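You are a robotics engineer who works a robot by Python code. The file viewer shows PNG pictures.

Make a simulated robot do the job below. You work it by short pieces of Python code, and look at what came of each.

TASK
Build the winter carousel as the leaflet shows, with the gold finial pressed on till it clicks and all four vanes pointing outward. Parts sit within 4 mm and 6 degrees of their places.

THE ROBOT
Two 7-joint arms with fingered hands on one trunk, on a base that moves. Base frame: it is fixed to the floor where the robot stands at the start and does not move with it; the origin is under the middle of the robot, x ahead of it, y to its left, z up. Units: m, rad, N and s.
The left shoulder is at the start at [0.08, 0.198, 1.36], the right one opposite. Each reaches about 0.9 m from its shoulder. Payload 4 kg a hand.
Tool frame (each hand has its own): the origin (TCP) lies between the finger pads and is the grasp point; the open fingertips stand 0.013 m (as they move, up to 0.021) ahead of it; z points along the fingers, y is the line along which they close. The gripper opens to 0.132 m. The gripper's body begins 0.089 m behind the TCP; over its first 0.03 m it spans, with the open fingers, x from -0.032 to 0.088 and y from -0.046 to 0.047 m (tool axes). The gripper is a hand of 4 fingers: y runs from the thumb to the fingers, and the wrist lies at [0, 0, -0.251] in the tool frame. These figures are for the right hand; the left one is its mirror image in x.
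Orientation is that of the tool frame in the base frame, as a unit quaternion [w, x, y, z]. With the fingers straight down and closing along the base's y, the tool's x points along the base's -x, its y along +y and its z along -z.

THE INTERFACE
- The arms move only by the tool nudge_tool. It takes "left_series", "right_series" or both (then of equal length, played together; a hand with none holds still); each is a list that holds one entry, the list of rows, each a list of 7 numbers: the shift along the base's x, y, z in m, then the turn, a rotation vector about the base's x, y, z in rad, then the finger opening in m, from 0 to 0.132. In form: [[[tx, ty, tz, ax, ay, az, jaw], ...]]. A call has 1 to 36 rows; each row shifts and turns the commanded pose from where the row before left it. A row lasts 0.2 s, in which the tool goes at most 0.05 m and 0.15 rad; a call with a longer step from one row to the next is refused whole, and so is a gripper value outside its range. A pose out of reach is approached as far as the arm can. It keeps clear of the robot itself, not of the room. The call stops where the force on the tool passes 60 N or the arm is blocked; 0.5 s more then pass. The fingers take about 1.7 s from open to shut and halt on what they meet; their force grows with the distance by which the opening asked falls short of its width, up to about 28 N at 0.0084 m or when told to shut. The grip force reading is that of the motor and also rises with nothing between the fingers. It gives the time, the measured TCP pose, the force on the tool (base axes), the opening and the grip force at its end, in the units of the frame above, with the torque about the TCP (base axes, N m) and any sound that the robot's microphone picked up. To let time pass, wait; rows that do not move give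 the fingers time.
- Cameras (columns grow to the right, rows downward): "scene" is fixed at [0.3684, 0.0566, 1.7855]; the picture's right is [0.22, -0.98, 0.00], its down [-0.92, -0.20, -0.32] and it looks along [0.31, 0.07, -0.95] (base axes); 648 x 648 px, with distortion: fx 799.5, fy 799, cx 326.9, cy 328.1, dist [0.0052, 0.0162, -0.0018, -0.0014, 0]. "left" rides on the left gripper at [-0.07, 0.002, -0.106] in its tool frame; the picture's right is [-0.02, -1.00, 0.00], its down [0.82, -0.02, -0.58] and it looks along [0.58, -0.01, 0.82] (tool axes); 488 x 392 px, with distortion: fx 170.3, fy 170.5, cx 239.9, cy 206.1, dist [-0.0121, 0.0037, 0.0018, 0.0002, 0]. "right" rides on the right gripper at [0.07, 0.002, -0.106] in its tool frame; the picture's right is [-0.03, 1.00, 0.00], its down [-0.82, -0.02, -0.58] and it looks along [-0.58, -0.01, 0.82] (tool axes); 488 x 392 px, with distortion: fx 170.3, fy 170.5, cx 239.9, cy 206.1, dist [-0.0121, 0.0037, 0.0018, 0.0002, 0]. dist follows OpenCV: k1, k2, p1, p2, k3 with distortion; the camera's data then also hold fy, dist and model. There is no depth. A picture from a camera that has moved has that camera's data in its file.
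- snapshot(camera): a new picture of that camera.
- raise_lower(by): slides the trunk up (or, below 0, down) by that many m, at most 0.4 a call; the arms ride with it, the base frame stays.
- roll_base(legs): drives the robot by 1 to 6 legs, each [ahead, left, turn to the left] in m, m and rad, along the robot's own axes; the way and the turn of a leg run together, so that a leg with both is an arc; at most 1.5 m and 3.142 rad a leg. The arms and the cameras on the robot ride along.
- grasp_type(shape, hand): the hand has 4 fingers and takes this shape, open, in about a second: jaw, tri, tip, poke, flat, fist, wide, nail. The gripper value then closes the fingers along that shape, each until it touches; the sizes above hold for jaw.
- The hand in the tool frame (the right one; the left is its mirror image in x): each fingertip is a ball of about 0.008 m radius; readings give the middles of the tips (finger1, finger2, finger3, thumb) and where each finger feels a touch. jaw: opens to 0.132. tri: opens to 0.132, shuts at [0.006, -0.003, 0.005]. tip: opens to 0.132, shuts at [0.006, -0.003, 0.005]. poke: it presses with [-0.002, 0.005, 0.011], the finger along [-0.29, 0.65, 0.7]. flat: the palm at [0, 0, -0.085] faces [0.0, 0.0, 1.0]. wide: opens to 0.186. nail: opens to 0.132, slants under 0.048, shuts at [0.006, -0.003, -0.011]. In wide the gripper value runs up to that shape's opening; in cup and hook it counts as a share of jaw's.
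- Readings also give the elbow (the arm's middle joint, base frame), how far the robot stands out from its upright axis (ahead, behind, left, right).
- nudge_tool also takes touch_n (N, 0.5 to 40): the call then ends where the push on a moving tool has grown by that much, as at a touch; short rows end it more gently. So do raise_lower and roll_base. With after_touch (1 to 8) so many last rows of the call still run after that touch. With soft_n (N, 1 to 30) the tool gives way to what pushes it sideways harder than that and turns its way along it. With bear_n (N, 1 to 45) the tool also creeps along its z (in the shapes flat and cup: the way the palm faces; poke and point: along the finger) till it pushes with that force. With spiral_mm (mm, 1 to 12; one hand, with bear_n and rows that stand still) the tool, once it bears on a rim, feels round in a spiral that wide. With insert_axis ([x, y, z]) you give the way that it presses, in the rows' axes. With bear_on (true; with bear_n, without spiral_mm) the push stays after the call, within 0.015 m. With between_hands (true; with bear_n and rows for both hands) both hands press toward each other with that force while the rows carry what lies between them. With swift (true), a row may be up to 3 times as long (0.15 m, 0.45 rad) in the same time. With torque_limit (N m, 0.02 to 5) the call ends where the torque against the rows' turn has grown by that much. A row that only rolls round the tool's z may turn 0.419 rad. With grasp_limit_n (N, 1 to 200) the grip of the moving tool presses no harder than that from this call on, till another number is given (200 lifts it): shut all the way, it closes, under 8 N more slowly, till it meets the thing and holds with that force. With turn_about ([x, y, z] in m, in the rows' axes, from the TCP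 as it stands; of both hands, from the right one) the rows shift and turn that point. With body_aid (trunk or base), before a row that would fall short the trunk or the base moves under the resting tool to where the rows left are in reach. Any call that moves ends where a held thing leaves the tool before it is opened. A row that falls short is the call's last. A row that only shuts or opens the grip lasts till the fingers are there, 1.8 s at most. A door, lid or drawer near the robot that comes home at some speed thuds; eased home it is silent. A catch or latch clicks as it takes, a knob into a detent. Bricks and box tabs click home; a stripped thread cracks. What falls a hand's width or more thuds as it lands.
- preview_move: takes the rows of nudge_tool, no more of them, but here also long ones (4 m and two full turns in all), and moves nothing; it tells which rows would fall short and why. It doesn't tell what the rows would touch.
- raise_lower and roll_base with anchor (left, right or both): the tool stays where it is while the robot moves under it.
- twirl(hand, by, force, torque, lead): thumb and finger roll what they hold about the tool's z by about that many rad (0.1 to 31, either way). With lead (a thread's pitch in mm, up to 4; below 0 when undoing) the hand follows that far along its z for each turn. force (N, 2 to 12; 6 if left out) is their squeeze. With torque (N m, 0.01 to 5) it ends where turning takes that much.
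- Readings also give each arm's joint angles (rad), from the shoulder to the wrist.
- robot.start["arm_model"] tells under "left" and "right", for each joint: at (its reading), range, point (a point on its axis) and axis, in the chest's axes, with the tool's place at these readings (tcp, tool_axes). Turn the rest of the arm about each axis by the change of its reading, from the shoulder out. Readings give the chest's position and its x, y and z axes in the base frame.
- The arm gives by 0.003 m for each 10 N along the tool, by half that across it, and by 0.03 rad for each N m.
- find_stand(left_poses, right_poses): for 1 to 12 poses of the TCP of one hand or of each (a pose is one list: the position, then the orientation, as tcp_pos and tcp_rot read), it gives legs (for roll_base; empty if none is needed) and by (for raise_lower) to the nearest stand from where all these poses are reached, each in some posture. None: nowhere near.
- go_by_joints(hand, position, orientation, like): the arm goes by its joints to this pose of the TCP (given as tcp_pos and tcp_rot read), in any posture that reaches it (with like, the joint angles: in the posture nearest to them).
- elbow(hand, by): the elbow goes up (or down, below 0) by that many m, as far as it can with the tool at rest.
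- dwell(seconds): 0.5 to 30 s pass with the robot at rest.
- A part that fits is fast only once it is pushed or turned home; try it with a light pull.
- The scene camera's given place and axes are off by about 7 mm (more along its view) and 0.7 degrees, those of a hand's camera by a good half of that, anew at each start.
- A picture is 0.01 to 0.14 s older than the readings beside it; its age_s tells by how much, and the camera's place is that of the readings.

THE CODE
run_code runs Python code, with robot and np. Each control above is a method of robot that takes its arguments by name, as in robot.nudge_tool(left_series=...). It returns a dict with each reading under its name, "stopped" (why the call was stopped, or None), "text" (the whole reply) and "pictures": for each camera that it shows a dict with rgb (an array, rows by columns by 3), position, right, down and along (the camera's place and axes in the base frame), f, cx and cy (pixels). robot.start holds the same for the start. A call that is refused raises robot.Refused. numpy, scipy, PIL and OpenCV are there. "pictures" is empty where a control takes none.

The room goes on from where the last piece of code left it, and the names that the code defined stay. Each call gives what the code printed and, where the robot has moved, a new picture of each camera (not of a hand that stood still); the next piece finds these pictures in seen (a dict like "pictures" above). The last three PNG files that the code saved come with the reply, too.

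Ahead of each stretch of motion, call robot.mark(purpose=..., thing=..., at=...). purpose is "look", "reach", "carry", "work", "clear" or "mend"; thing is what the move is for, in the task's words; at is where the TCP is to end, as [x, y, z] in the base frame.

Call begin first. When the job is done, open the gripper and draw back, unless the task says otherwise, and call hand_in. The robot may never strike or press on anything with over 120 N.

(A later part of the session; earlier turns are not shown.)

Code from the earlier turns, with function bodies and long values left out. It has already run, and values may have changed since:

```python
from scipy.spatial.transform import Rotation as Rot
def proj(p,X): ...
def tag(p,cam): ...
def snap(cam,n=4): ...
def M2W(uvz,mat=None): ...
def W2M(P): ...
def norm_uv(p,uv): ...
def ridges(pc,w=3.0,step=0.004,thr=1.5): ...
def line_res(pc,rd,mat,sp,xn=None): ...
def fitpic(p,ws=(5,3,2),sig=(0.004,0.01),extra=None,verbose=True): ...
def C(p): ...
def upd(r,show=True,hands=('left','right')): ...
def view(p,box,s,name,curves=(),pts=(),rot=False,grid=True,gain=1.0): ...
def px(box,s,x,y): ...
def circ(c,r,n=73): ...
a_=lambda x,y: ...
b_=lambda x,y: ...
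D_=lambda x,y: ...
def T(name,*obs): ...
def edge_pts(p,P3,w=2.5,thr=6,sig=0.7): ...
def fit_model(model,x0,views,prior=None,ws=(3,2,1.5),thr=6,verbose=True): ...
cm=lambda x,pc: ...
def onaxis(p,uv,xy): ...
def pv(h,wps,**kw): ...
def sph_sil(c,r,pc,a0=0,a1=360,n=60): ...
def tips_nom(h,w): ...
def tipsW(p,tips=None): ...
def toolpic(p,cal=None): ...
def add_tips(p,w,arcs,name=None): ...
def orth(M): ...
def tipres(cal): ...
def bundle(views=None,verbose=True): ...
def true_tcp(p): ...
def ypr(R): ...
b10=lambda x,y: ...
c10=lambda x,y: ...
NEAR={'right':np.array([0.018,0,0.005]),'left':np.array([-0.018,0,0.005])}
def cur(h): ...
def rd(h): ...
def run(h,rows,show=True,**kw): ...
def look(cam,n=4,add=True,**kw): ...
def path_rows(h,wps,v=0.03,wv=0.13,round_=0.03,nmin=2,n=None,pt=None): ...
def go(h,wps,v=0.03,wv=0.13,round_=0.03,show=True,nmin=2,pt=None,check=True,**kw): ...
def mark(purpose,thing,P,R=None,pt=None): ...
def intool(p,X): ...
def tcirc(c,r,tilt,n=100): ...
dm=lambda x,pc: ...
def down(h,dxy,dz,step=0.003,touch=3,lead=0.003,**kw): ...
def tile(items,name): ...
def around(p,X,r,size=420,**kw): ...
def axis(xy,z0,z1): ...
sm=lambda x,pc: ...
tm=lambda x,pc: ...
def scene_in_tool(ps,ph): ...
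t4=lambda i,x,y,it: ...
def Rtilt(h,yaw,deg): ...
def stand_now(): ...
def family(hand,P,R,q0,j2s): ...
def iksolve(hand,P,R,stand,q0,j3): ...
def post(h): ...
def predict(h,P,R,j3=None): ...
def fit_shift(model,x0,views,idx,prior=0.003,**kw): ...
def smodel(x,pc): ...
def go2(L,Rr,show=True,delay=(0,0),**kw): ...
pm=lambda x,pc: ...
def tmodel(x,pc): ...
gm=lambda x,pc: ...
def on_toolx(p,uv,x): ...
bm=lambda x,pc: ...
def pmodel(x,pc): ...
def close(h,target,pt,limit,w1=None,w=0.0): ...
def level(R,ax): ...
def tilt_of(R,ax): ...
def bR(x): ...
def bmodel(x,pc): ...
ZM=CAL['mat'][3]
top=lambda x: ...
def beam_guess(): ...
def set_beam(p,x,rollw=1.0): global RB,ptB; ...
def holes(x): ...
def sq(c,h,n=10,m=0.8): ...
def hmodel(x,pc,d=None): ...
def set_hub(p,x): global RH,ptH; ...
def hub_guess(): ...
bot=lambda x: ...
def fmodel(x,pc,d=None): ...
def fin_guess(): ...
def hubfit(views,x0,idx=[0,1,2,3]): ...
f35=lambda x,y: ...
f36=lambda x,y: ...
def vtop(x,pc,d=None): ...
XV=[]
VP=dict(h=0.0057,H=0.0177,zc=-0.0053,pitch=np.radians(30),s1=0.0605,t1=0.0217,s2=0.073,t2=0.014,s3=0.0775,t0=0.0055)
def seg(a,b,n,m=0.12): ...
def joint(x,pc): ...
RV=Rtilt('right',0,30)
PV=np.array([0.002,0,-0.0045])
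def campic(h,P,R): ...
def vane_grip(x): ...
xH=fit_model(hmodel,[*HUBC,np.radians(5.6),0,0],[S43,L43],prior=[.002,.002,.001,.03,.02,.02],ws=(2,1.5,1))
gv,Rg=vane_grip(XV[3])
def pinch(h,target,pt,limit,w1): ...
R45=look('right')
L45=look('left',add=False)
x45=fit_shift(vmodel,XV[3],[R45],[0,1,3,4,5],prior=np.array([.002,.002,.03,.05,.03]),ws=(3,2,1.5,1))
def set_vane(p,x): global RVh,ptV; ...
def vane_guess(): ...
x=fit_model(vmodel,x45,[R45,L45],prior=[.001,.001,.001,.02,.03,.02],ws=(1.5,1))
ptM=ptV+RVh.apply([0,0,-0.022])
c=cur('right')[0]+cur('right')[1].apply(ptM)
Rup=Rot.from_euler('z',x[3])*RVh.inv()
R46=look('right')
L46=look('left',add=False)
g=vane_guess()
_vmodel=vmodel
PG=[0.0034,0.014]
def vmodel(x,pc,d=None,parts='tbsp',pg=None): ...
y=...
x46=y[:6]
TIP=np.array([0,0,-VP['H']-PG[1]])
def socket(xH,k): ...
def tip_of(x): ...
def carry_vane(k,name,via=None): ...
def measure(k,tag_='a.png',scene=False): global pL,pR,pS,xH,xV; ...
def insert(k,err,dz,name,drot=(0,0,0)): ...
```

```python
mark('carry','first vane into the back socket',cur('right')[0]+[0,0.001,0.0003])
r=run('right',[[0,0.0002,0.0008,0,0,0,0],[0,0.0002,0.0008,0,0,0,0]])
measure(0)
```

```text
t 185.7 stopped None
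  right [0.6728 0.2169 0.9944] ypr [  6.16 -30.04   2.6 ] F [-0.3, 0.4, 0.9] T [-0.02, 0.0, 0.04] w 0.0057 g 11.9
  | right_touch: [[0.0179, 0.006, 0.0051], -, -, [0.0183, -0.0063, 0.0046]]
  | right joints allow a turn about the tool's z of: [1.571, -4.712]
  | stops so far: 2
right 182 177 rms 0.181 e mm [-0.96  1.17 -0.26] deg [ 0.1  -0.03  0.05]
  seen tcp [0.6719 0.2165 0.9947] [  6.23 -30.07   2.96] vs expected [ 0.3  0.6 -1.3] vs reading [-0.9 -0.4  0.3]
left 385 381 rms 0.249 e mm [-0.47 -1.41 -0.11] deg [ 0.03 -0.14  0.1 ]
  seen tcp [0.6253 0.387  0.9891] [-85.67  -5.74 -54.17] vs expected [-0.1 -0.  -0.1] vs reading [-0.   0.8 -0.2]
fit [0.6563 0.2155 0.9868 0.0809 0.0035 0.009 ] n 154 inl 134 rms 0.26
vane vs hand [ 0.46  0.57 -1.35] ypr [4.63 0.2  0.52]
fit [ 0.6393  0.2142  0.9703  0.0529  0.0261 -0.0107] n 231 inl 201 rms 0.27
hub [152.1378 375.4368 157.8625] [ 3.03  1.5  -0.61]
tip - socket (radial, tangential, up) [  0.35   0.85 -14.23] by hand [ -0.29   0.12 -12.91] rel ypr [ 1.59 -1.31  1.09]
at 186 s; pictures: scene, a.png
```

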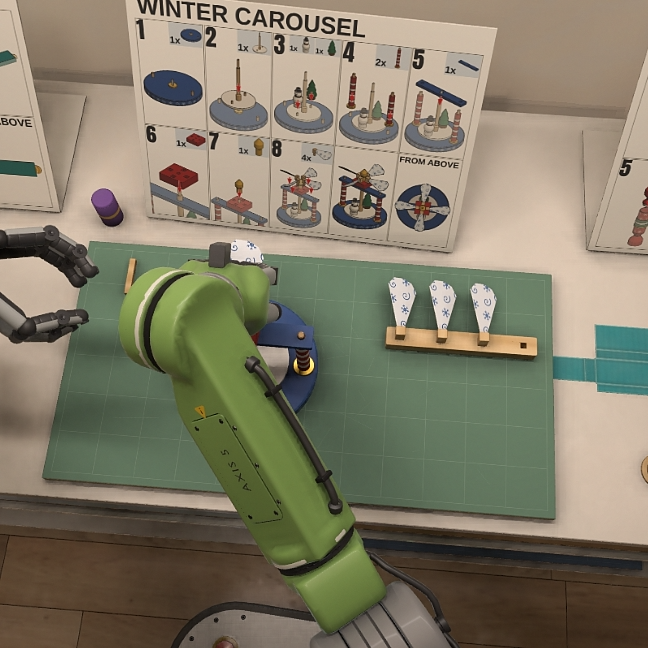

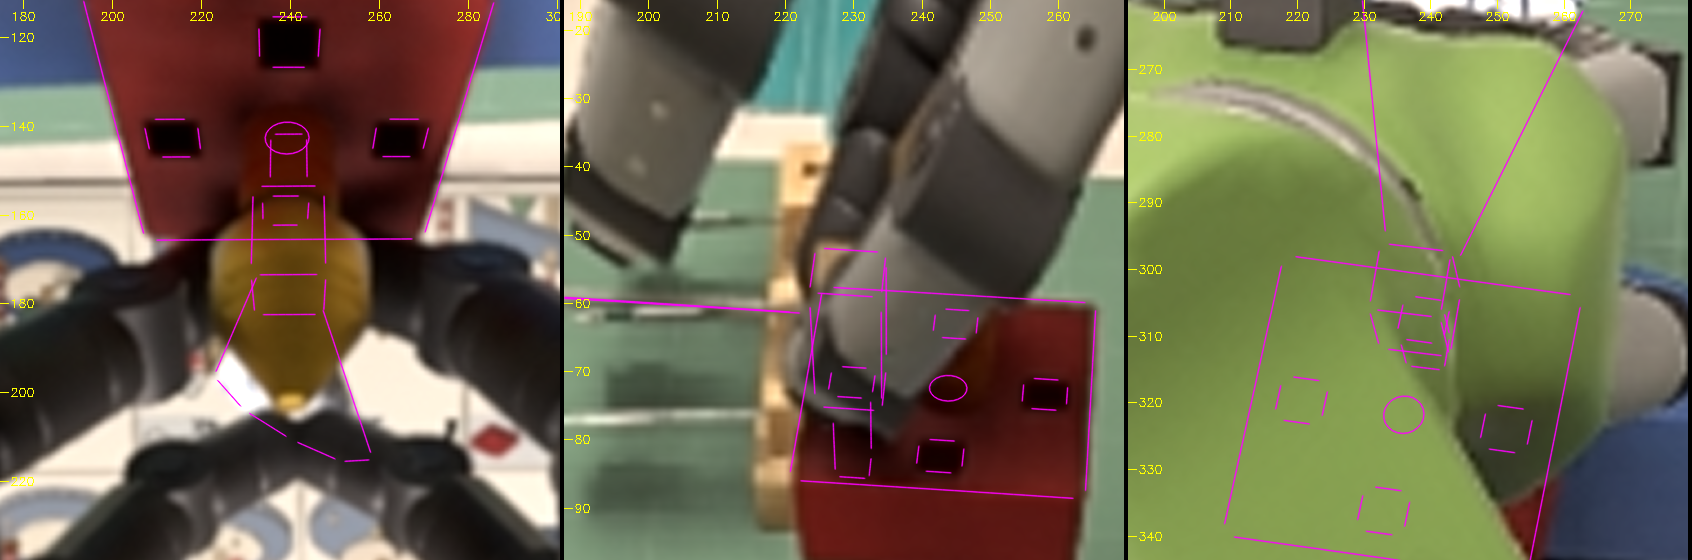

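```python
def leave_and_hover(i,name_from,name_to,via=None):
    global gv,Rg
    P,R=cur('right'); Q=P+R.apply(NEAR['right'])
    mark('clear',name_from,P+[0,0,0.05])
    r=run('right',[[0,0,0,0,0,0,0.019],[0,0,0,0,0,0,0.019]],show=False); print('opened',r['right_width'],r['stopped'],r['right_fingertips'])
    gv,Rg=vane_grip(XV[i]); hov=gv+[0,0,0.028]
    mark('reach',name_to,hov,Rg,NEAR['right'])
    wps=[(Q+[0,0,0.062],R,0.019)]+(via(Q,R,Rg) if via else [])+[(hov+[-0.005,0.015,0.07],Rg,0.023),(hov,Rg,0.023)]
    r=go('right',wps,pt=NEAR['right'],v=0.03,wv=0.125,round_=0.018); post('right'); return r
def survey(ks,name='a.png'):
    global xH,pR,pL,pS,XP
    pR=look('right'); pL=look('left',add=False); pS=look('scene')
    xH=fit_model(hmodel,xH,[pS,pL],prior=[.001,.001,.0003,.03,.005,.005],ws=(2,1.5,1)); print('hub',W2M(xH[:3])*1e3,np.degrees(xH[3:]).round(2))
    cs={id(pS):hmodel(xH,None),id(pL):hmodel(xH,None)}; XP={}
    for k in ks:
        sp,Rs=socket(xH,k); g=np.r_[sp+Rs.apply([0.0006,0,VP['H']]),(Rs*Rot.from_euler('y',3,degrees=True)).as_euler('ZYX')]
        for p in(pS,pL): p.pop('_front',None)
        x=fit_model(lambda x,pc:vmodel(x,pc,parts='tb'),g,[pS,pL],prior=[.001,.001,.001,.04,.04,.03],ws=(3,2,1.5,1),verbose=False); XP[k]=x
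        print(' vane',k,'block foot - socket',(Rs.inv().apply(x[:3]+bR(x).apply([0,0,-VP['H']])-sp)*1e3).round(2),'rel ypr',(Rs.inv()*bR(x)).as_euler('ZYX',degrees=True).round(2))
        for p in(pS,pL): cs[id(p)]+=vmodel(x,C(p),parts='tb')
    tile([around(p,xH[:3]+[0,0,0.01],0.105,size=800,curves=cs[id(p)]) for p in (pS,pL)],name)
r=leave_and_hover(2,'first vane','second vane',via=lambda Q,R,Rg:[(M2W([0.185,0.24,0.21]),Rg,0.023)])
survey([0])
```

```text
opened 0.021 None [[0.0179, 0.0174, 0.0048], [-0.018, 0.0178, 0.0045], [-0.0174, -0.0167, 0.0051], [0.0181, -0.0183, 0.0053]]
t 191.4 stopped None
  right [ 0.7405 -0.0671  0.8841] ypr [  8.24 -26.51   3.95] F [0.1, 0.1, 0.1] T [0.01, -0.04, -0.01] w 0.0198 g 0.0
  | right joints allow a turn about the tool's z of: [1.92, -4.014]
  | stops so far: 2
  q [-0.003 -0.143  0.691  1.262  2.705  1.602  1.021] upper-arm end [ 0.055 -0.198 -0.166]
right 229 229 rms 0.143 e mm [-1.   -0.05 -0.35] deg [ 0.11 -0.1  -0.09]
  seen tcp [ 0.7402 -0.0665  0.8843] [  8.19 -26.56   4.05] vs expected [ 0.  -0.1  0.4] vs reading [-0.3  0.6  0.2]
left 431 422 rms 0.258 e mm [-0.41 -1.21 -0.37] deg [-0.02 -0.12  0.12]
  seen tcp [0.6253 0.3868 0.9888] [-85.64  -5.74 -54.2 ] vs expected [ 0.  -0.2 -0.2] vs reading [ 0.   0.9 -0.5]
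fit [ 0.639   0.2146  0.97    0.0522  0.0021 -0.0073] n 280 inl 256 rms 0.27
hub [151.8668 375.8901 157.6071] [ 2.99  0.12 -0.42]
 vane 0 block foot - socket [ 0.51 -0.1   0.18] rel ypr [2.18 2.02 0.8 ]
at 191 s; pictures: scene, right, a.png
```

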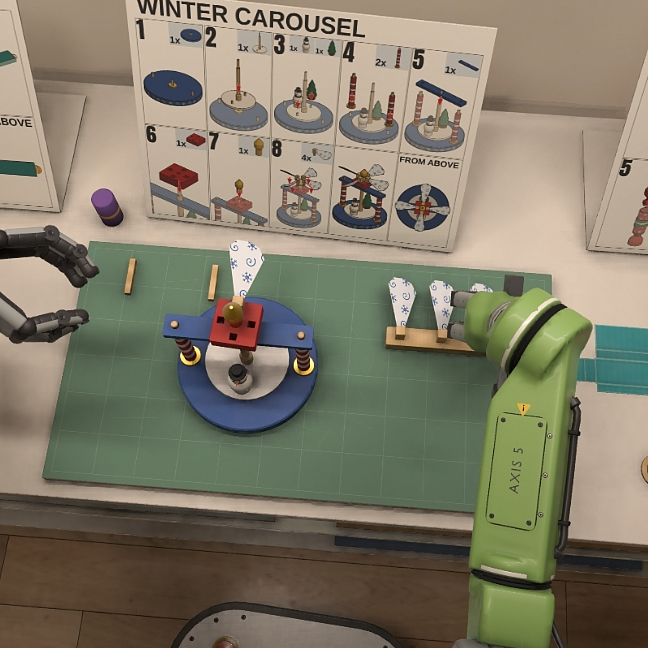

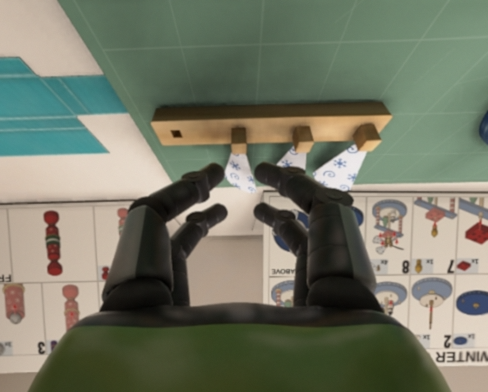

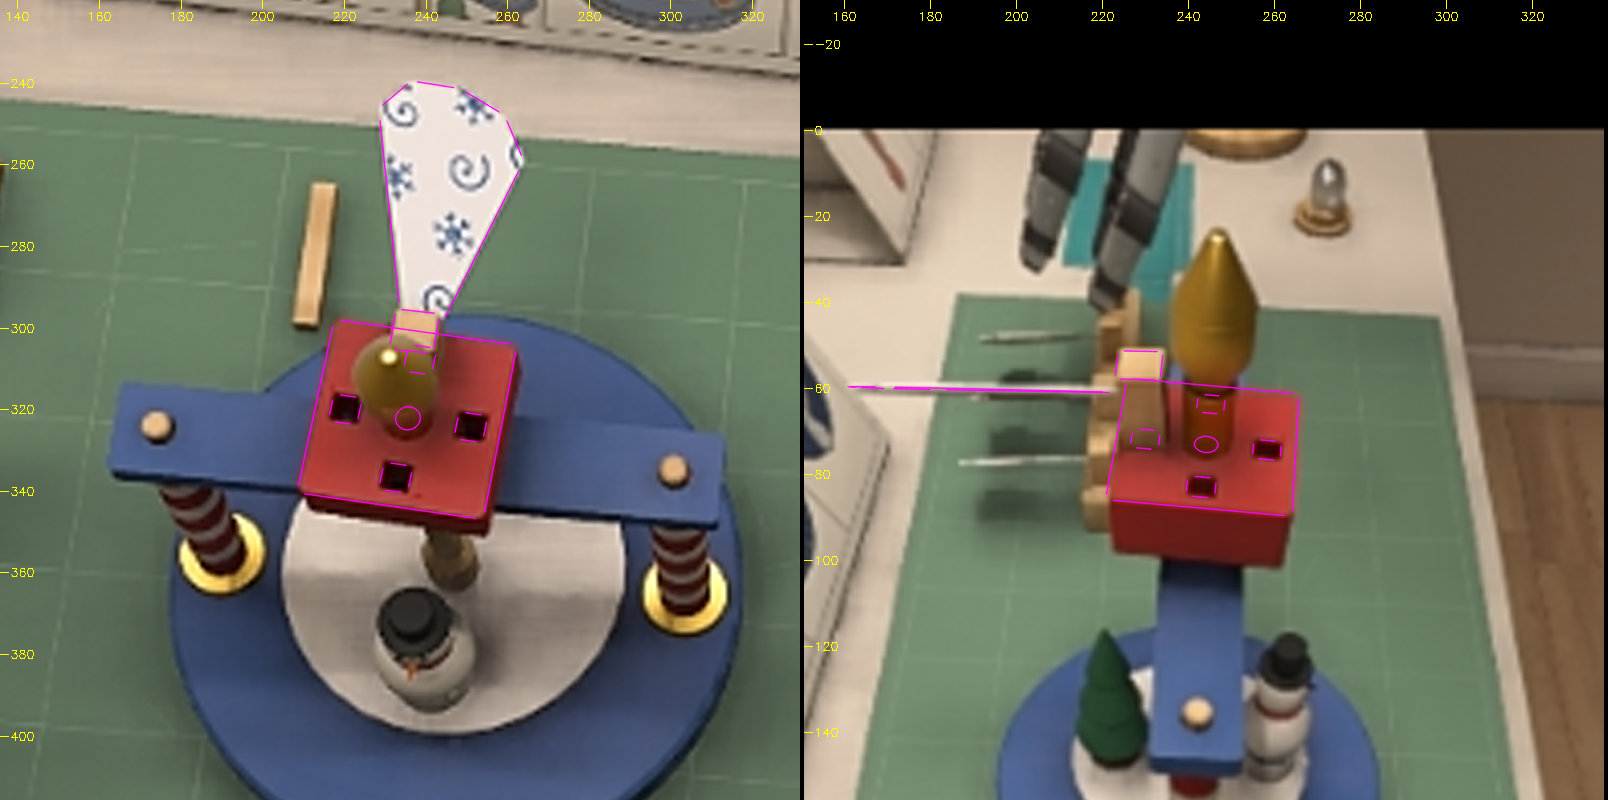

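```python
def pick_vane(i,name,views):
    global gv,Rg,xV,pR,pL
    for p in views: p.pop('_front',None)
    x=fit_model(lambda x,pc:vmodel(x,pc,parts='tbs'),XV[i],[pR],prior=[.001]*3+[.02,.03,.02],ws=(2,1.5,1),verbose=False)
    d=proj(C(pR),x[:3])-proj(C(pR),XV[i][:3]); print('vane in picture off by px',d.round(1)); assert np.linalg.norm(d)<1.5
    gv,Rg=vane_grip(XV[i])
    mark('reach',name,gv,Rg,NEAR['right'])
    r=go('right',[(gv+[0,0,0.0005],Rg,0.022)],pt=NEAR['right'],v=0.012); assert not r['stopped']
    pR=look('right'); d=intool(pR,gv)-NEAR['right']; assert np.linalg.norm(d)<0.004
    r=pinch('right',gv,NEAR['right'],12,0.019); assert r['right_gripper_force']>8
    pR=look('right'); pL=look('left',add=False)
    x=fit_shift(lambda x,pc:vmodel(x,pc,parts='tbs'),XV[i],[pR],[0,1,3,4,5],prior=np.array([.002,.002,.03,.05,.03]),ws=(3,2,1.5,1)); print((x-XV[i])*1e3)
    set_vane(pR,x); ptM=ptV+RVh.apply([0,0,-0.022]); c=cur('right')[0]+cur('right')[1].apply(ptM)
    Rup=Rot.from_euler('ZYX',[x[3],0,x[5]*0.5])*RVh.inv()
    mark('carry',name,c+[0,0,0.028],Rup,ptM)
    r=go('right',[(c+[0,0,0.004],Rup),(c+[0,0,0.028],Rup)],pt=ptM,v=0.005,round_=0.001,touch_n=3)
    pR=look('right'); pL=look('left',add=False)
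    g=vane_guess(); xV=fit_model(vmodel,g,[pR,pL],prior=[.001,.001,.001,.02,.03,.02],ws=(2,1.5,1)); print((xV-g)[:3]*1e3,np.degrees(xV[3:])); set_vane(pR,xV)
    tile([around(pR,xV[:3]+[0.0,0,-0.012],0.04,size=600,curves=vmodel(xV,C(pR)),gain=1.5),around(pL,xV[:3]+[0.01,0,-0.02],0.07,size=600,curves=vmodel(xV,C(pL)))],'a.png')
pick_vane(2,'second vane',[])
```

```text
vane in picture off by px [-0.2  0.2]
t 192.7 stopped None
  right [ 0.7416 -0.0661  0.8571] ypr [  8.13 -26.37   4.5 ] F [-0.1, 0.2, 0.6] T [-0.01, 0.0, 0.0] w 0.0198 g 0.1
  | right joints allow a turn about the tool's z of: [1.92, -4.014]
  | stops so far: 2
right 184 184 rms 0.147 e mm [-0.71 -0.18 -0.59] deg [ 0.07 -0.02  0.01]
  seen tcp [ 0.7409 -0.0665  0.8571] [  8.14 -26.31   4.51] vs expected [ 0.7 -0.1  0.7] vs reading [-0.7 -0.4 -0. ]
centring [-0.8  0.1 -1.2]
t 194.6 stopped None
  right [ 0.7403 -0.0666  0.8541] ypr [  8.25 -26.36   4.53] F [-0.2, -1.1, 0.4] T [-0.04, 0.02, -0.01] w 0.0042 g 12.1
  | left_mean force: [0.02, -0.15, 0.19]
  | right_mean force: [0.21, -0.63, 0.2]
  | right_touch: [[0.0191, 0.006, 0.0047], -, -, [0.0187, -0.0055, 0.0055]]
  | right joints allow a turn about the tool's z of: [1.92, -4.014]
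  | stops so far: 2
  tips [[0.0179, 0.0099, 0.0045], [-0.0179, 0.0049, 0.0044], [-0.018, -0.0057, 0.0035], [0.018, -0.0108, 0.0051]]
right 183 183 rms 0.136 e mm [-0.64 -0.48 -0.19] deg [ 0.07 -0.07  0.  ]
  seen tcp [ 0.7399 -0.0663  0.8546] [  8.17 -26.39   4.54] vs expected [-0.3  0.2 -1.3] vs reading [-0.4  0.3  0.5]
left 411 405 rms 0.263 e mm [-0.15 -0.94  1.24] deg [ 0.06 -0.08 -0.03]
  seen tcp [0.6254 0.3862 0.9889] [-85.62  -5.71 -54.06] vs expected [ 0.1 -0.5  0.1] vs reading [-0.4 -0.5 -1.7]
fit [ 0.7249 -0.0678  0.1258  0.0342 -0.0016] n 97 inl 88 rms 0.28
[  0.1354   0.4611   0.      -0.0152 -26.5254 -12.762 ]
t 196.7 stopped None
  right [ 0.739  -0.0673  0.8833] ypr [  8.27 -27.77   4.77] F [-0.2, -0.7, 0.2] T [-0.02, 0.01, 0.03] w 0.0041 g 12.1
  | right_touch: [[0.0185, 0.0064, 0.0041], -, -, [0.0201, -0.0062, 0.0051]]
  | right joints allow a turn about the tool's z of: [1.92, -4.014]
  | stops so far: 2
right 238 238 rms 0.142 e mm [-0.14  0.54  0.49] deg [ 0.07 -0.1  -0.12]
  seen tcp [ 0.739  -0.0668  0.8841] [  8.31 -27.75   4.82] vs expected [ 0.1 -0.4  0.9] vs reading [-0.   0.5  0.8]
left 421 421 rms 0.257 e mm [-0.36 -0.17  0.97] deg [-0.08 -0.14 -0.03]
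  seen tcp [0.6252 0.3868 0.9888] [-85.67  -5.75 -54.22] vs expected [-0.2  0.6 -0.2] vs reading [-0.5  0.  -1.8]
fit [ 0.7224 -0.0682  0.8783  0.1502  0.0351 -0.0145] n 233 inl 187 rms 0.27
[-1.7243  0.0701  1.2317] [ 8.604   2.0139 -0.8297]
at 197 s; pictures: scene, right, a.png
```

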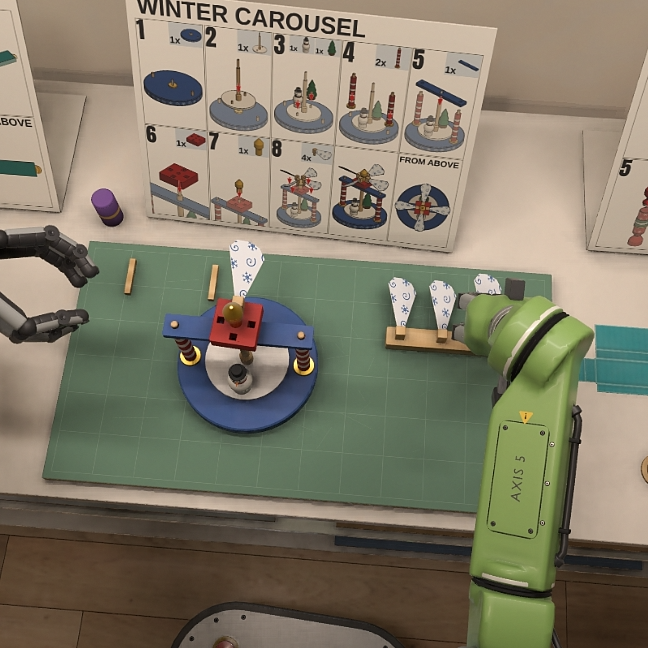

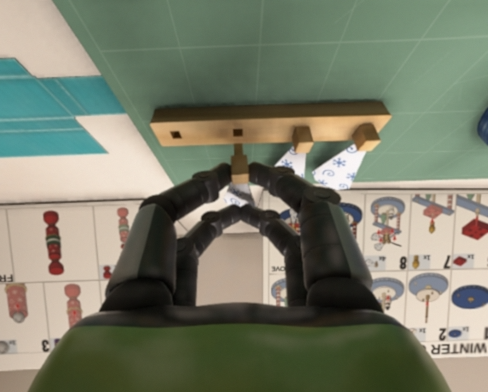

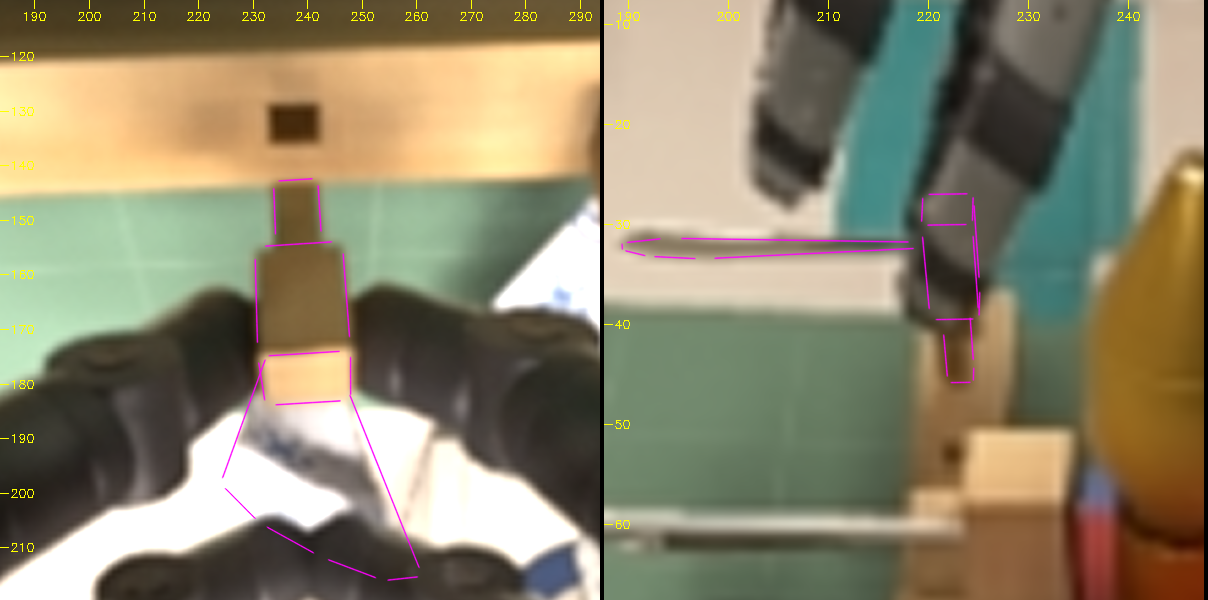

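```python
import inspect
print(PV, RV.as_euler('ZYX',degrees=True), TIP, VP, NEAR, ptV, RVh.as_euler('ZYX',degrees=True))
print(cur('right')[0], ypr(cur('right')[1]), stand_now()); post('right'); post('left')
for i in range(4): print(i, XV[i][:3], np.degrees(XV[i][3:]))
print(xH, W2M(xH[:3]))
```

```text
[ 0.002   0.     -0.0045] [180.  30. 180.] [ 0.      0.     -0.0312] {'h': np.float64(0.005765162558017961), 'H': np.float64(0.017331343436291786), 'zc': np.float64(-0.006292774766473289), 'pitch': np.float64(0.5257057984771548), 's1': np.float64(0.06163352994205765), 't1': np.float64(0.02191464519330091), 's2': np.float64(0.07297744467129261), 't2': np.float64(0.014177248254202175), 's3': np.float64(0.07598788214664201), 't0': np.float64(0.00580283584539763)} {'right': array([0.018, 0.   , 0.005]), 'left': array([-0.018,  0.   ,  0.005])} [ 0.0174  0.0006 -0.0027] [178.5862 -30.1447 178.914 ]
[ 0.739  -0.0668  0.8841] [  8.31 -27.75   4.82] (0.1405, 0.0901, np.float64(0.0492193270831625), 1.3631)
  q [ 0.003 -0.159  0.681  1.286  2.731  1.574  1.026] upper-arm end [ 0.052 -0.198 -0.166]
  q [ 0.602  0.103  1.054  0.452  2.049 -2.71   0.867] upper-arm end [ 0.093  0.207 -0.167]
0 [0.7117 0.0347 0.8482] [7.1916 3.9071 0.2454]
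1 [ 0.7182 -0.0167  0.8483] [7.1095 3.8935 0.3641]
2 [ 0.7247 -0.0683  0.848 ] [7.2061 3.4788 0.6419]
3 [ 0.7311 -0.1199  0.8482] [7.1755 3.4363 0.2498]
[ 0.639   0.2146  0.97    0.0522  0.0021 -0.0073] [0.1519 0.3759 0.1576]
at 197 s; pictures: none, as the robot has not moved
```

```python
sp,Rs=socket(np.r_[xH[:4],0,0],1); pt=ptV+RVh.apply(TIP); R=Rs*RVh.inv(); P,R0_=cur('right'); c=P+R0_.apply(pt)
print(sp,ypr(R),c, c[2]-ZM)
from scipy.spatial.transform import Slerp
def mid(Ra,Rb,t): return Rot.from_rotvec((Rb*Ra.inv()).as_rotvec()*t)*Ra
for tt,pp in [(0,[c[0]-0.01,c[1]+0.01,ZM+0.15]),(0.45,[0.68,0.07,ZM+0.218]),(1,[sp[0],sp[1]+0.004,ZM+0.212]),(1,sp+[0,0,-0.014])]:
    Rm=mid(R0_,R,tt); predict('right',np.array(pp)-Rm.apply(pt),Rm)
```

```text
[0.6381 0.2316 0.97  ] [90.63  2.44 30.07] [ 0.7214 -0.0688  0.8471] 0.034685580934996296
  predicted [-0.02 -0.08  0.68  1.57  2.48  2.07  0.83] err 0.0 upper-arm end [ 0.066 -0.198 -0.167]
  predicted [-0.19  0.07  0.68  1.6   2.48  2.47  0.23] err 0.0 upper-arm end [ 0.09  -0.196 -0.167]
  predicted [-0.45  0.29  0.68  1.2   2.71  2.43 -0.22] err 0.0 upper-arm end [ 0.122 -0.177 -0.161]
  predicted [-0.44  0.21  0.64  1.15  2.86  2.18 -0.14] err 0.0 upper-arm end [ 0.11  -0.183 -0.164]
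at 197 s; pictures: none, as the robot has not moved
```

```python
r=carry_vane(1,'second vane',via=lambda Ra,Rb:[([0.685,0.06,ZM+0.218],mid(Ra,Rb,0.45)),([0.645,0.2,ZM+0.22],mid(Ra,Rb,0.92))])
measure(1)
```

```text
t 201.3 stopped None
  right [0.6383 0.2494 1.0154] ypr [90.63  2.35 30.16] F [0.3, 0.5, 1.0] T [0.01, 0.0, -0.01] w 0.0039 g 11.5
  | right_touch: [[0.0182, 0.006, 0.005], -, -, [0.0193, -0.0061, 0.0052]]
  | right joints allow a turn about the tool's z of: [3.142, -2.793]
  | stops so far: 2
  q [-0.447  0.14   0.881  0.998  2.857  2.196 -0.143] upper-arm end [ 0.1   -0.188 -0.166]
right 139 139 rms 0.153 e mm [ 1.55 -0.82 -0.9 ] deg [0.1  0.17 0.05]
  seen tcp [0.6386 0.2494 1.0164] [90.49  2.44 30.34] vs expected [0.3 0.2 0.8] vs reading [0.3 0.  1. ]
left 386 386 rms 0.245 e mm [-0.63 -0.22  0.17] deg [-0.01  0.04 -0.02]
  seen tcp [0.6256 0.3873 0.9889] [-85.62  -5.74 -54.21] vs expected [0.3 0.4 0.1] vs reading [-1.2 -0.8 -0.8]
fit [ 0.6378  0.2344  1.0092  1.5973 -0.0035 -0.0058] n 184 inl 159 rms 0.28
vane vs hand [-0.47  1.36 -0.83] ypr [91.52 -0.2  -0.33]
fit [0.639  0.2146 0.9693 0.0548 0.0156 0.0075] n 200 inl 174 rms 0.27
hub [151.8755 375.8511 156.9108] [3.14 0.89 0.43]
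tip - socket (radial, tangential, up) [2.99 0.03 8.49] by hand [ 1.65 -0.14  9.33] rel ypr [-1.61  0.2  -1.24]
at 201 s; pictures: scene, right, a.png
```

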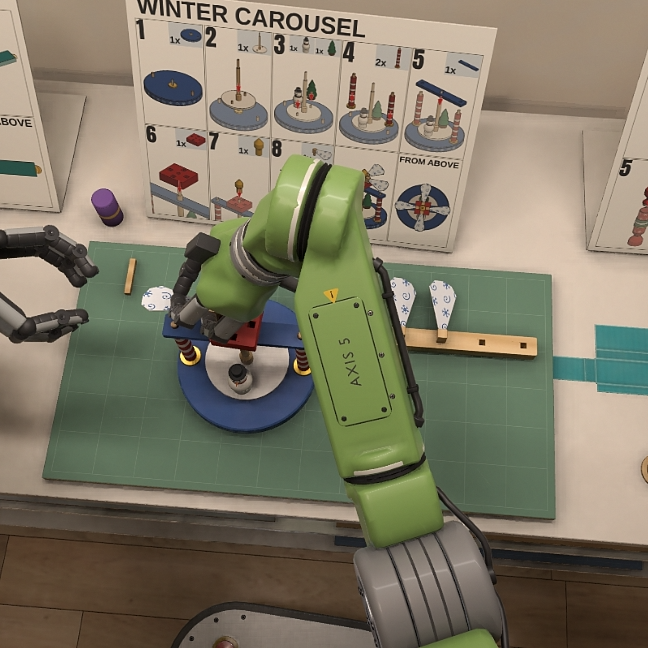

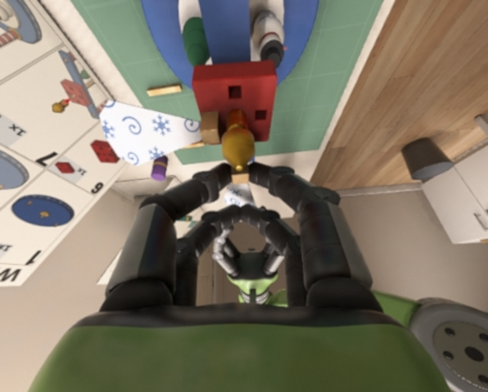

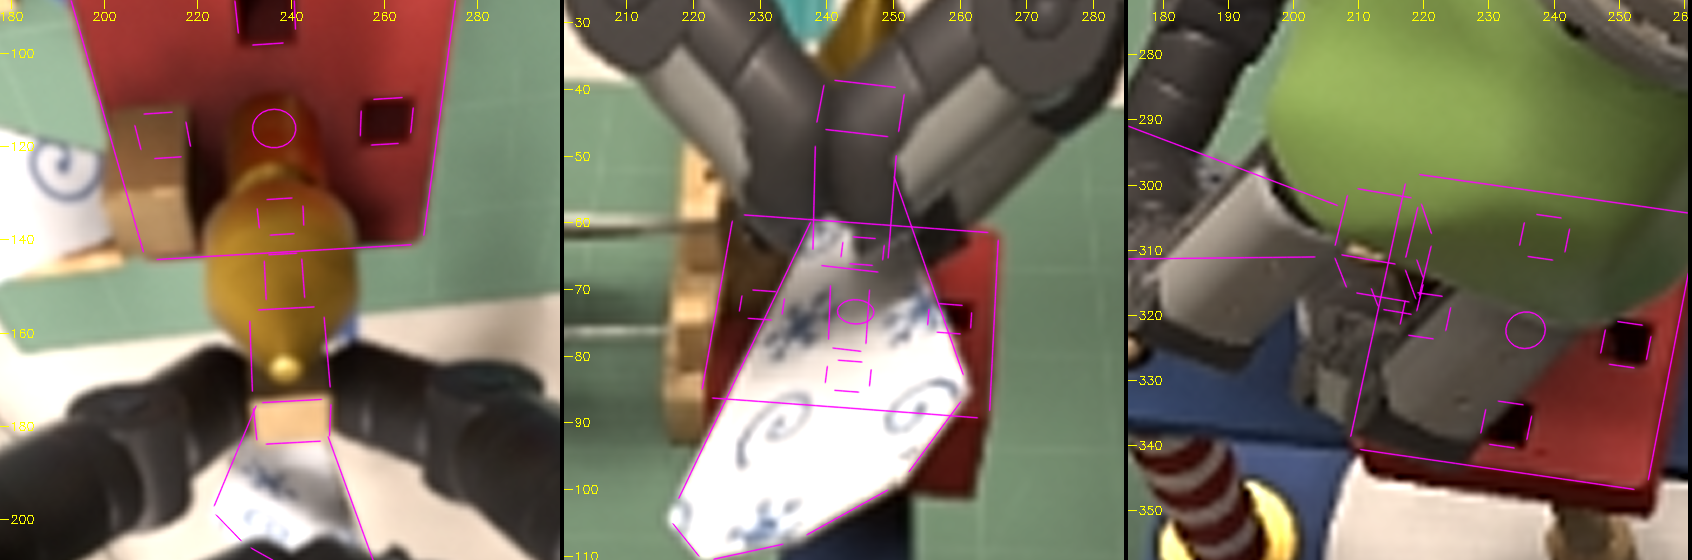

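```python
g=vane_guess()
tile([around(p,xV[:3]+[0,0.035,-0.005],0.05,size=560,curves=vmodel(g,C(p),parts='tb'),gain=1.0) for p in (pR,pL,pS)],'a.png')
tile([around(p,xV[:3]+[0,0.035,-0.005],0.05,size=560,curves=vmodel(xV,C(p),parts='tb'),gain=1.0) for p in (pR,pL,pS)],'b.png')
```

```text
at 201 s; pictures: a.png, b.png
```

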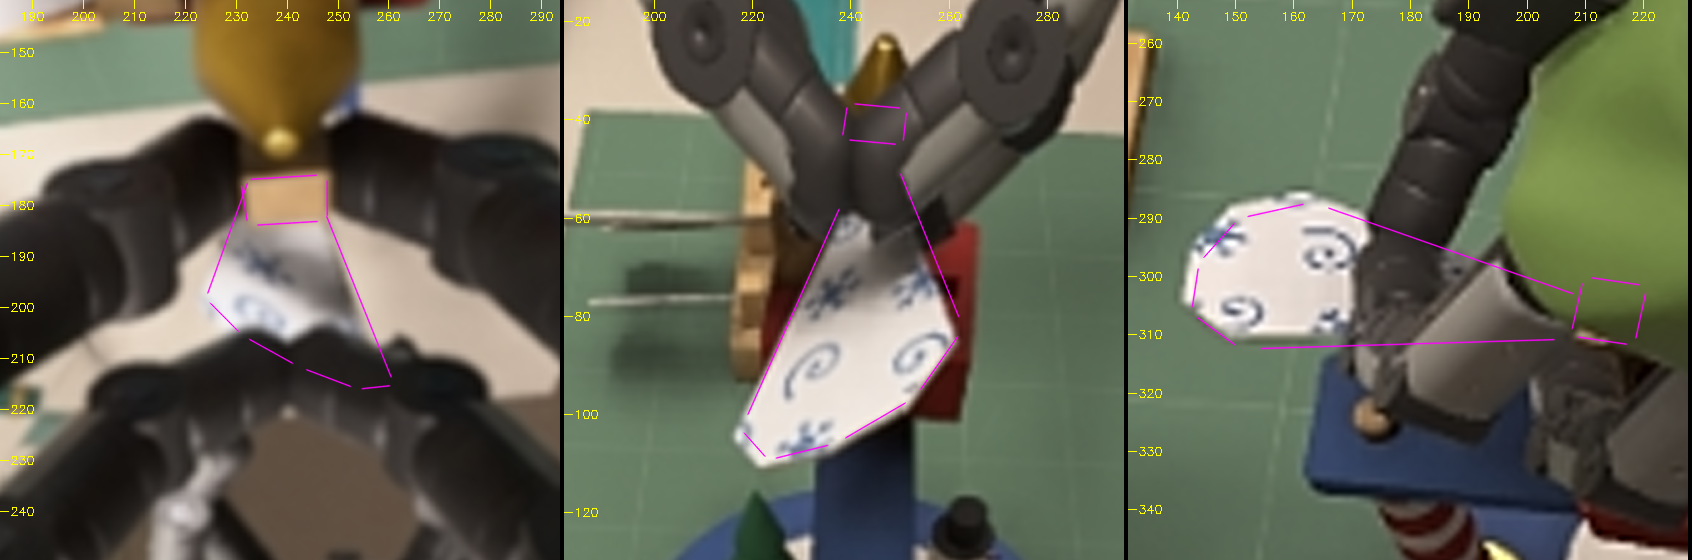

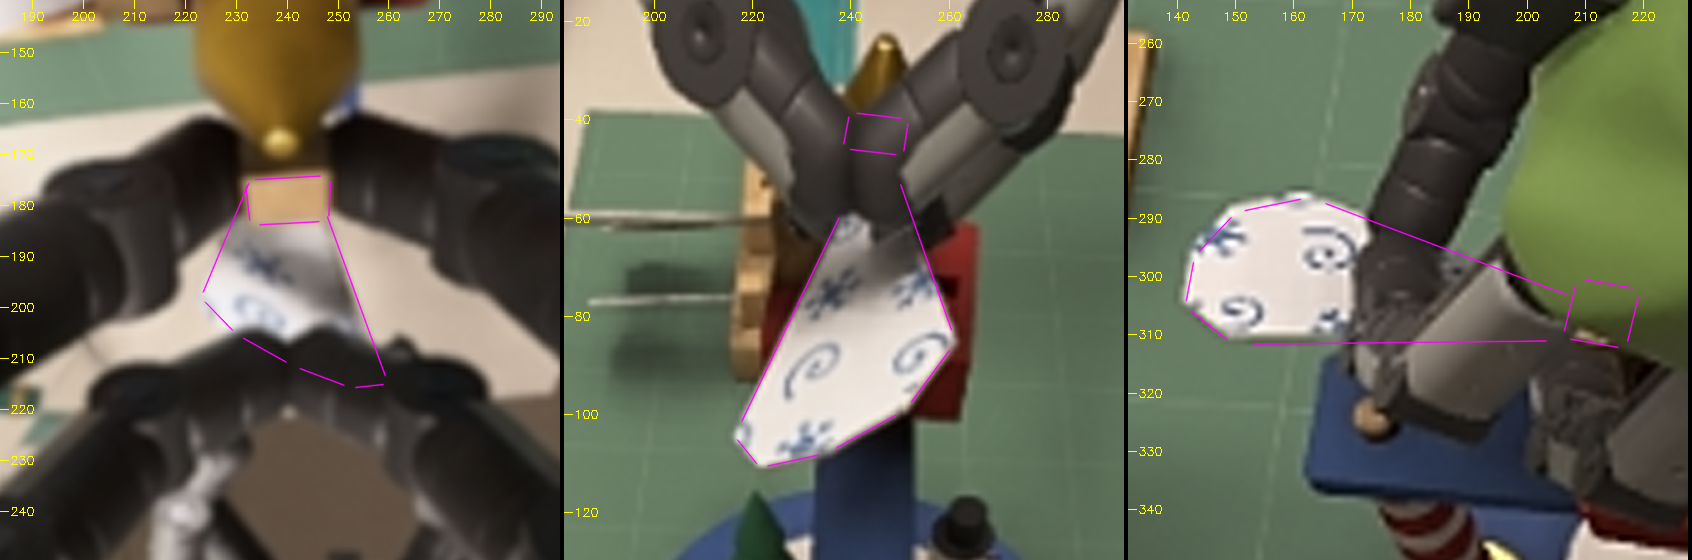

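```python
for p in (pR,pL,pS): p.pop('_front',None)
x3=fit_model(lambda x,pc:vmodel(x,pc,parts='tb'),xV,[pR,pL,pS],prior=[.001,.001,.001,.02,.03,.02],ws=(2,1.5,1))
for vs,nm in (([pR],'R'),([pL],'L'),([pS],'S'),([pR,pL,pS],'all')):
    xh=fit_model(hmodel,np.r_[xH[:2],ZM+0.1576,xH[3],0,0],vs,prior=[.001,.001,.0001,.03,.002,.002],ws=(2,1.5,1),verbose=False)
    sp,Rs=socket(xh,1); print(nm,W2M(xh[:3])*1e3,np.degrees(xh[3]),(Rs.inv().apply(tip_of(x3)-sp)*1e3).round(2),(Rs.inv()*bR(x3)).as_euler('ZYX',degrees=True).round(2))
```

```text
fit [ 0.6381  0.2348  1.0088  1.6035 -0.0167 -0.0097] n 200 inl 163 rms 0.29
R [151.9548 375.3215 157.6097] 2.4698799315529993 [ 4.29 -0.21  7.54] [-0.6  -0.9  -0.56]
L [151.8175 377.6685 157.5739] 3.304834798146456 [ 1.94 -0.81  7.6 ] [-1.43 -0.98 -0.57]
S [151.9293 375.927  157.6028] 3.6444602801516965 [ 3.67 -0.71  7.57] [-1.77 -0.96 -0.54]
all [151.9158 375.8399 156.9401] 3.1934579850899016 [ 3.81 -0.4   8.13] [-1.3  -0.68 -1.64]
at 201 s; pictures: none, as the robot has not moved
```

```python
g=vane_guess(); print('by hand',W2M(g[:3])*1e3,np.degrees(g[3:]))
for p,nm in ((pR,'R'),(pL,'L'),(pS,'S')):
    p.pop('_front',None)
    xh=fit_model(hmodel,np.r_[xH[:2],ZM+0.1576,xH[3],0,0],[p],prior=[.002,.002,.00001,.03,.0002,.0002],ws=(2,1.5,1),verbose=False)
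    xv=fit_model(lambda x,pc:vmodel(x,pc,parts='tb'),g,[p],prior=[.002,.002,.00001,.03,.0002,.02],ws=(3,2,1.5,1),verbose=True)
    sp,Rs=socket(xh,1); print(nm,W2M(xh[:3])*1e3,np.degrees(xh[3]).round(2),W2M(xv[:3])*1e3,(Rs.inv().apply(tip_of(xv)-sp)*1e3).round(2),(Rs.inv()*bR(xv)).as_euler('ZYX',degrees=True).round(2))
xhh=np.r_[M2W(np.array([0.1519,0.3759,0.1576])),xH[3],0,0]
tile([around(p,xH[:3],0.04,size=560,curves=hmodel(xhh,None),gain=1.0) for p in (pR,pL,pS)],'b.png')
```

```text
by hand [153.4688 394.2182 197.5619] [92.8702 -0.2657  0.0547]
fit [ 0.638   0.233   1.01    1.5931 -0.0046  0.021 ] n 66 inl 59 rms 0.25
R [151.9595 375.3218 157.6002] 2.45 [153.2291 394.2363 197.5621] [2.11 0.92 8.78] [-1.17 -0.27  1.2 ]
fit [ 0.6371  0.2355  1.01    1.5875 -0.0046 -0.0066] n 84 inl 79 rms 0.22
L [151.8159 377.6925 157.5998] 3.3 [152.5865 396.8559 197.5618] [2.31 0.29 8.77] [-2.34 -0.27 -0.38]
fit [ 0.6378  0.2352  1.01    1.5769 -0.0046  0.0162] n 63 inl 59 rms 0.3
S [151.92   375.9575 157.6   ] 3.72 [153.2893 396.4838 197.5618] [3.75 0.34 8.78] [-3.37 -0.27  0.93]
at 201 s; pictures: b.png
```

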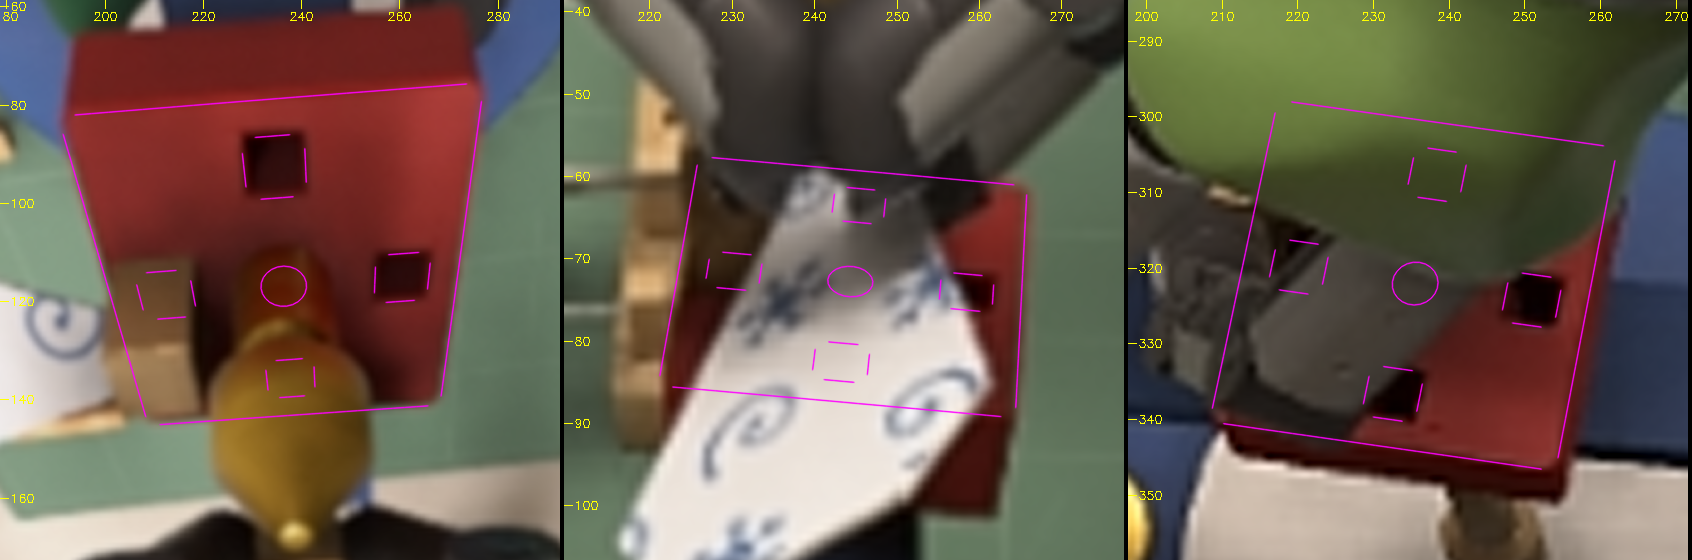

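```python
xH=np.r_[M2W(np.array([0.1519,0.3759,0.1576])),np.radians(3.1),0,0]
z0=rd('right')[0][2]
r=insert(1,(2.7,0.0),0.0228,'second vane',drot=(1.5,0.3,0)); print('sank',(z0-rd('right')[0][2])*1e3)
measure(1)
```

```text
t 205.4 stopped stopped in row 16 (right hand): the force on the tool changed by as much as was asked; the commanded pose now lies on the row's line, as far along as the tool got
  right [0.6388 0.2475 0.9951] ypr [91.76  3.16 29.97] F [-0.6, 0.6, 1.2] T [0.0, 0.0, 0.02] w 0.0041 g 12.1
  | right_touch: [[0.0184, 0.0059, 0.0063], -, -, [0.0191, -0.0065, 0.005]]
  | right joints allow a turn about the tool's z of: [3.142, -2.793]
  | stops so far: 2
  | stopped in row 16 (right hand): the force on the tool changed by as much as was asked; the commanded pose now lies on the row's line, as far along as the tool got
sank 20.300000000000097
right 166 166 rms 0.184 e mm [ 0.36 -1.26 -0.96] deg [0.19 0.08 0.09]
  seen tcp [0.6384 0.2466 0.9949] [91.61  3.18 30.19] vs expected [-0.4 -0.9 -0.2] vs reading [-0.4 -0.9 -0.2]
left 353 352 rms 0.247 e mm [-0.84 -0.52  0.45] deg [ 0.04  0.01 -0.01]
  seen tcp [0.6255 0.3869 0.9891] [-85.65  -5.75 -54.14] vs expected [-0.1 -0.3  0.2] vs reading [-1.4 -1.  -0.6]
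fit [0.6375 0.2314 0.9884 1.6029 0.0404 0.0009] n 153 inl 129 rms 0.28
vane vs hand [-0.98  1.2  -0.08] ypr [91.84  2.31  0.05]
fit [ 0.6392  0.2143  0.9703  0.029   0.0046 -0.0071] n 182 inl 149 rms 0.3
hub [152.0489 375.5445 157.8385] [ 1.66  0.26 -0.41]
tip - socket (radial, tangential, up) [ -1.08   1.2  -12.93] by hand [ -0.95   0.3  -12.87] rel ypr [ 0.17  1.91 -0.21]
at 205 s; pictures: scene, right, a.png
```

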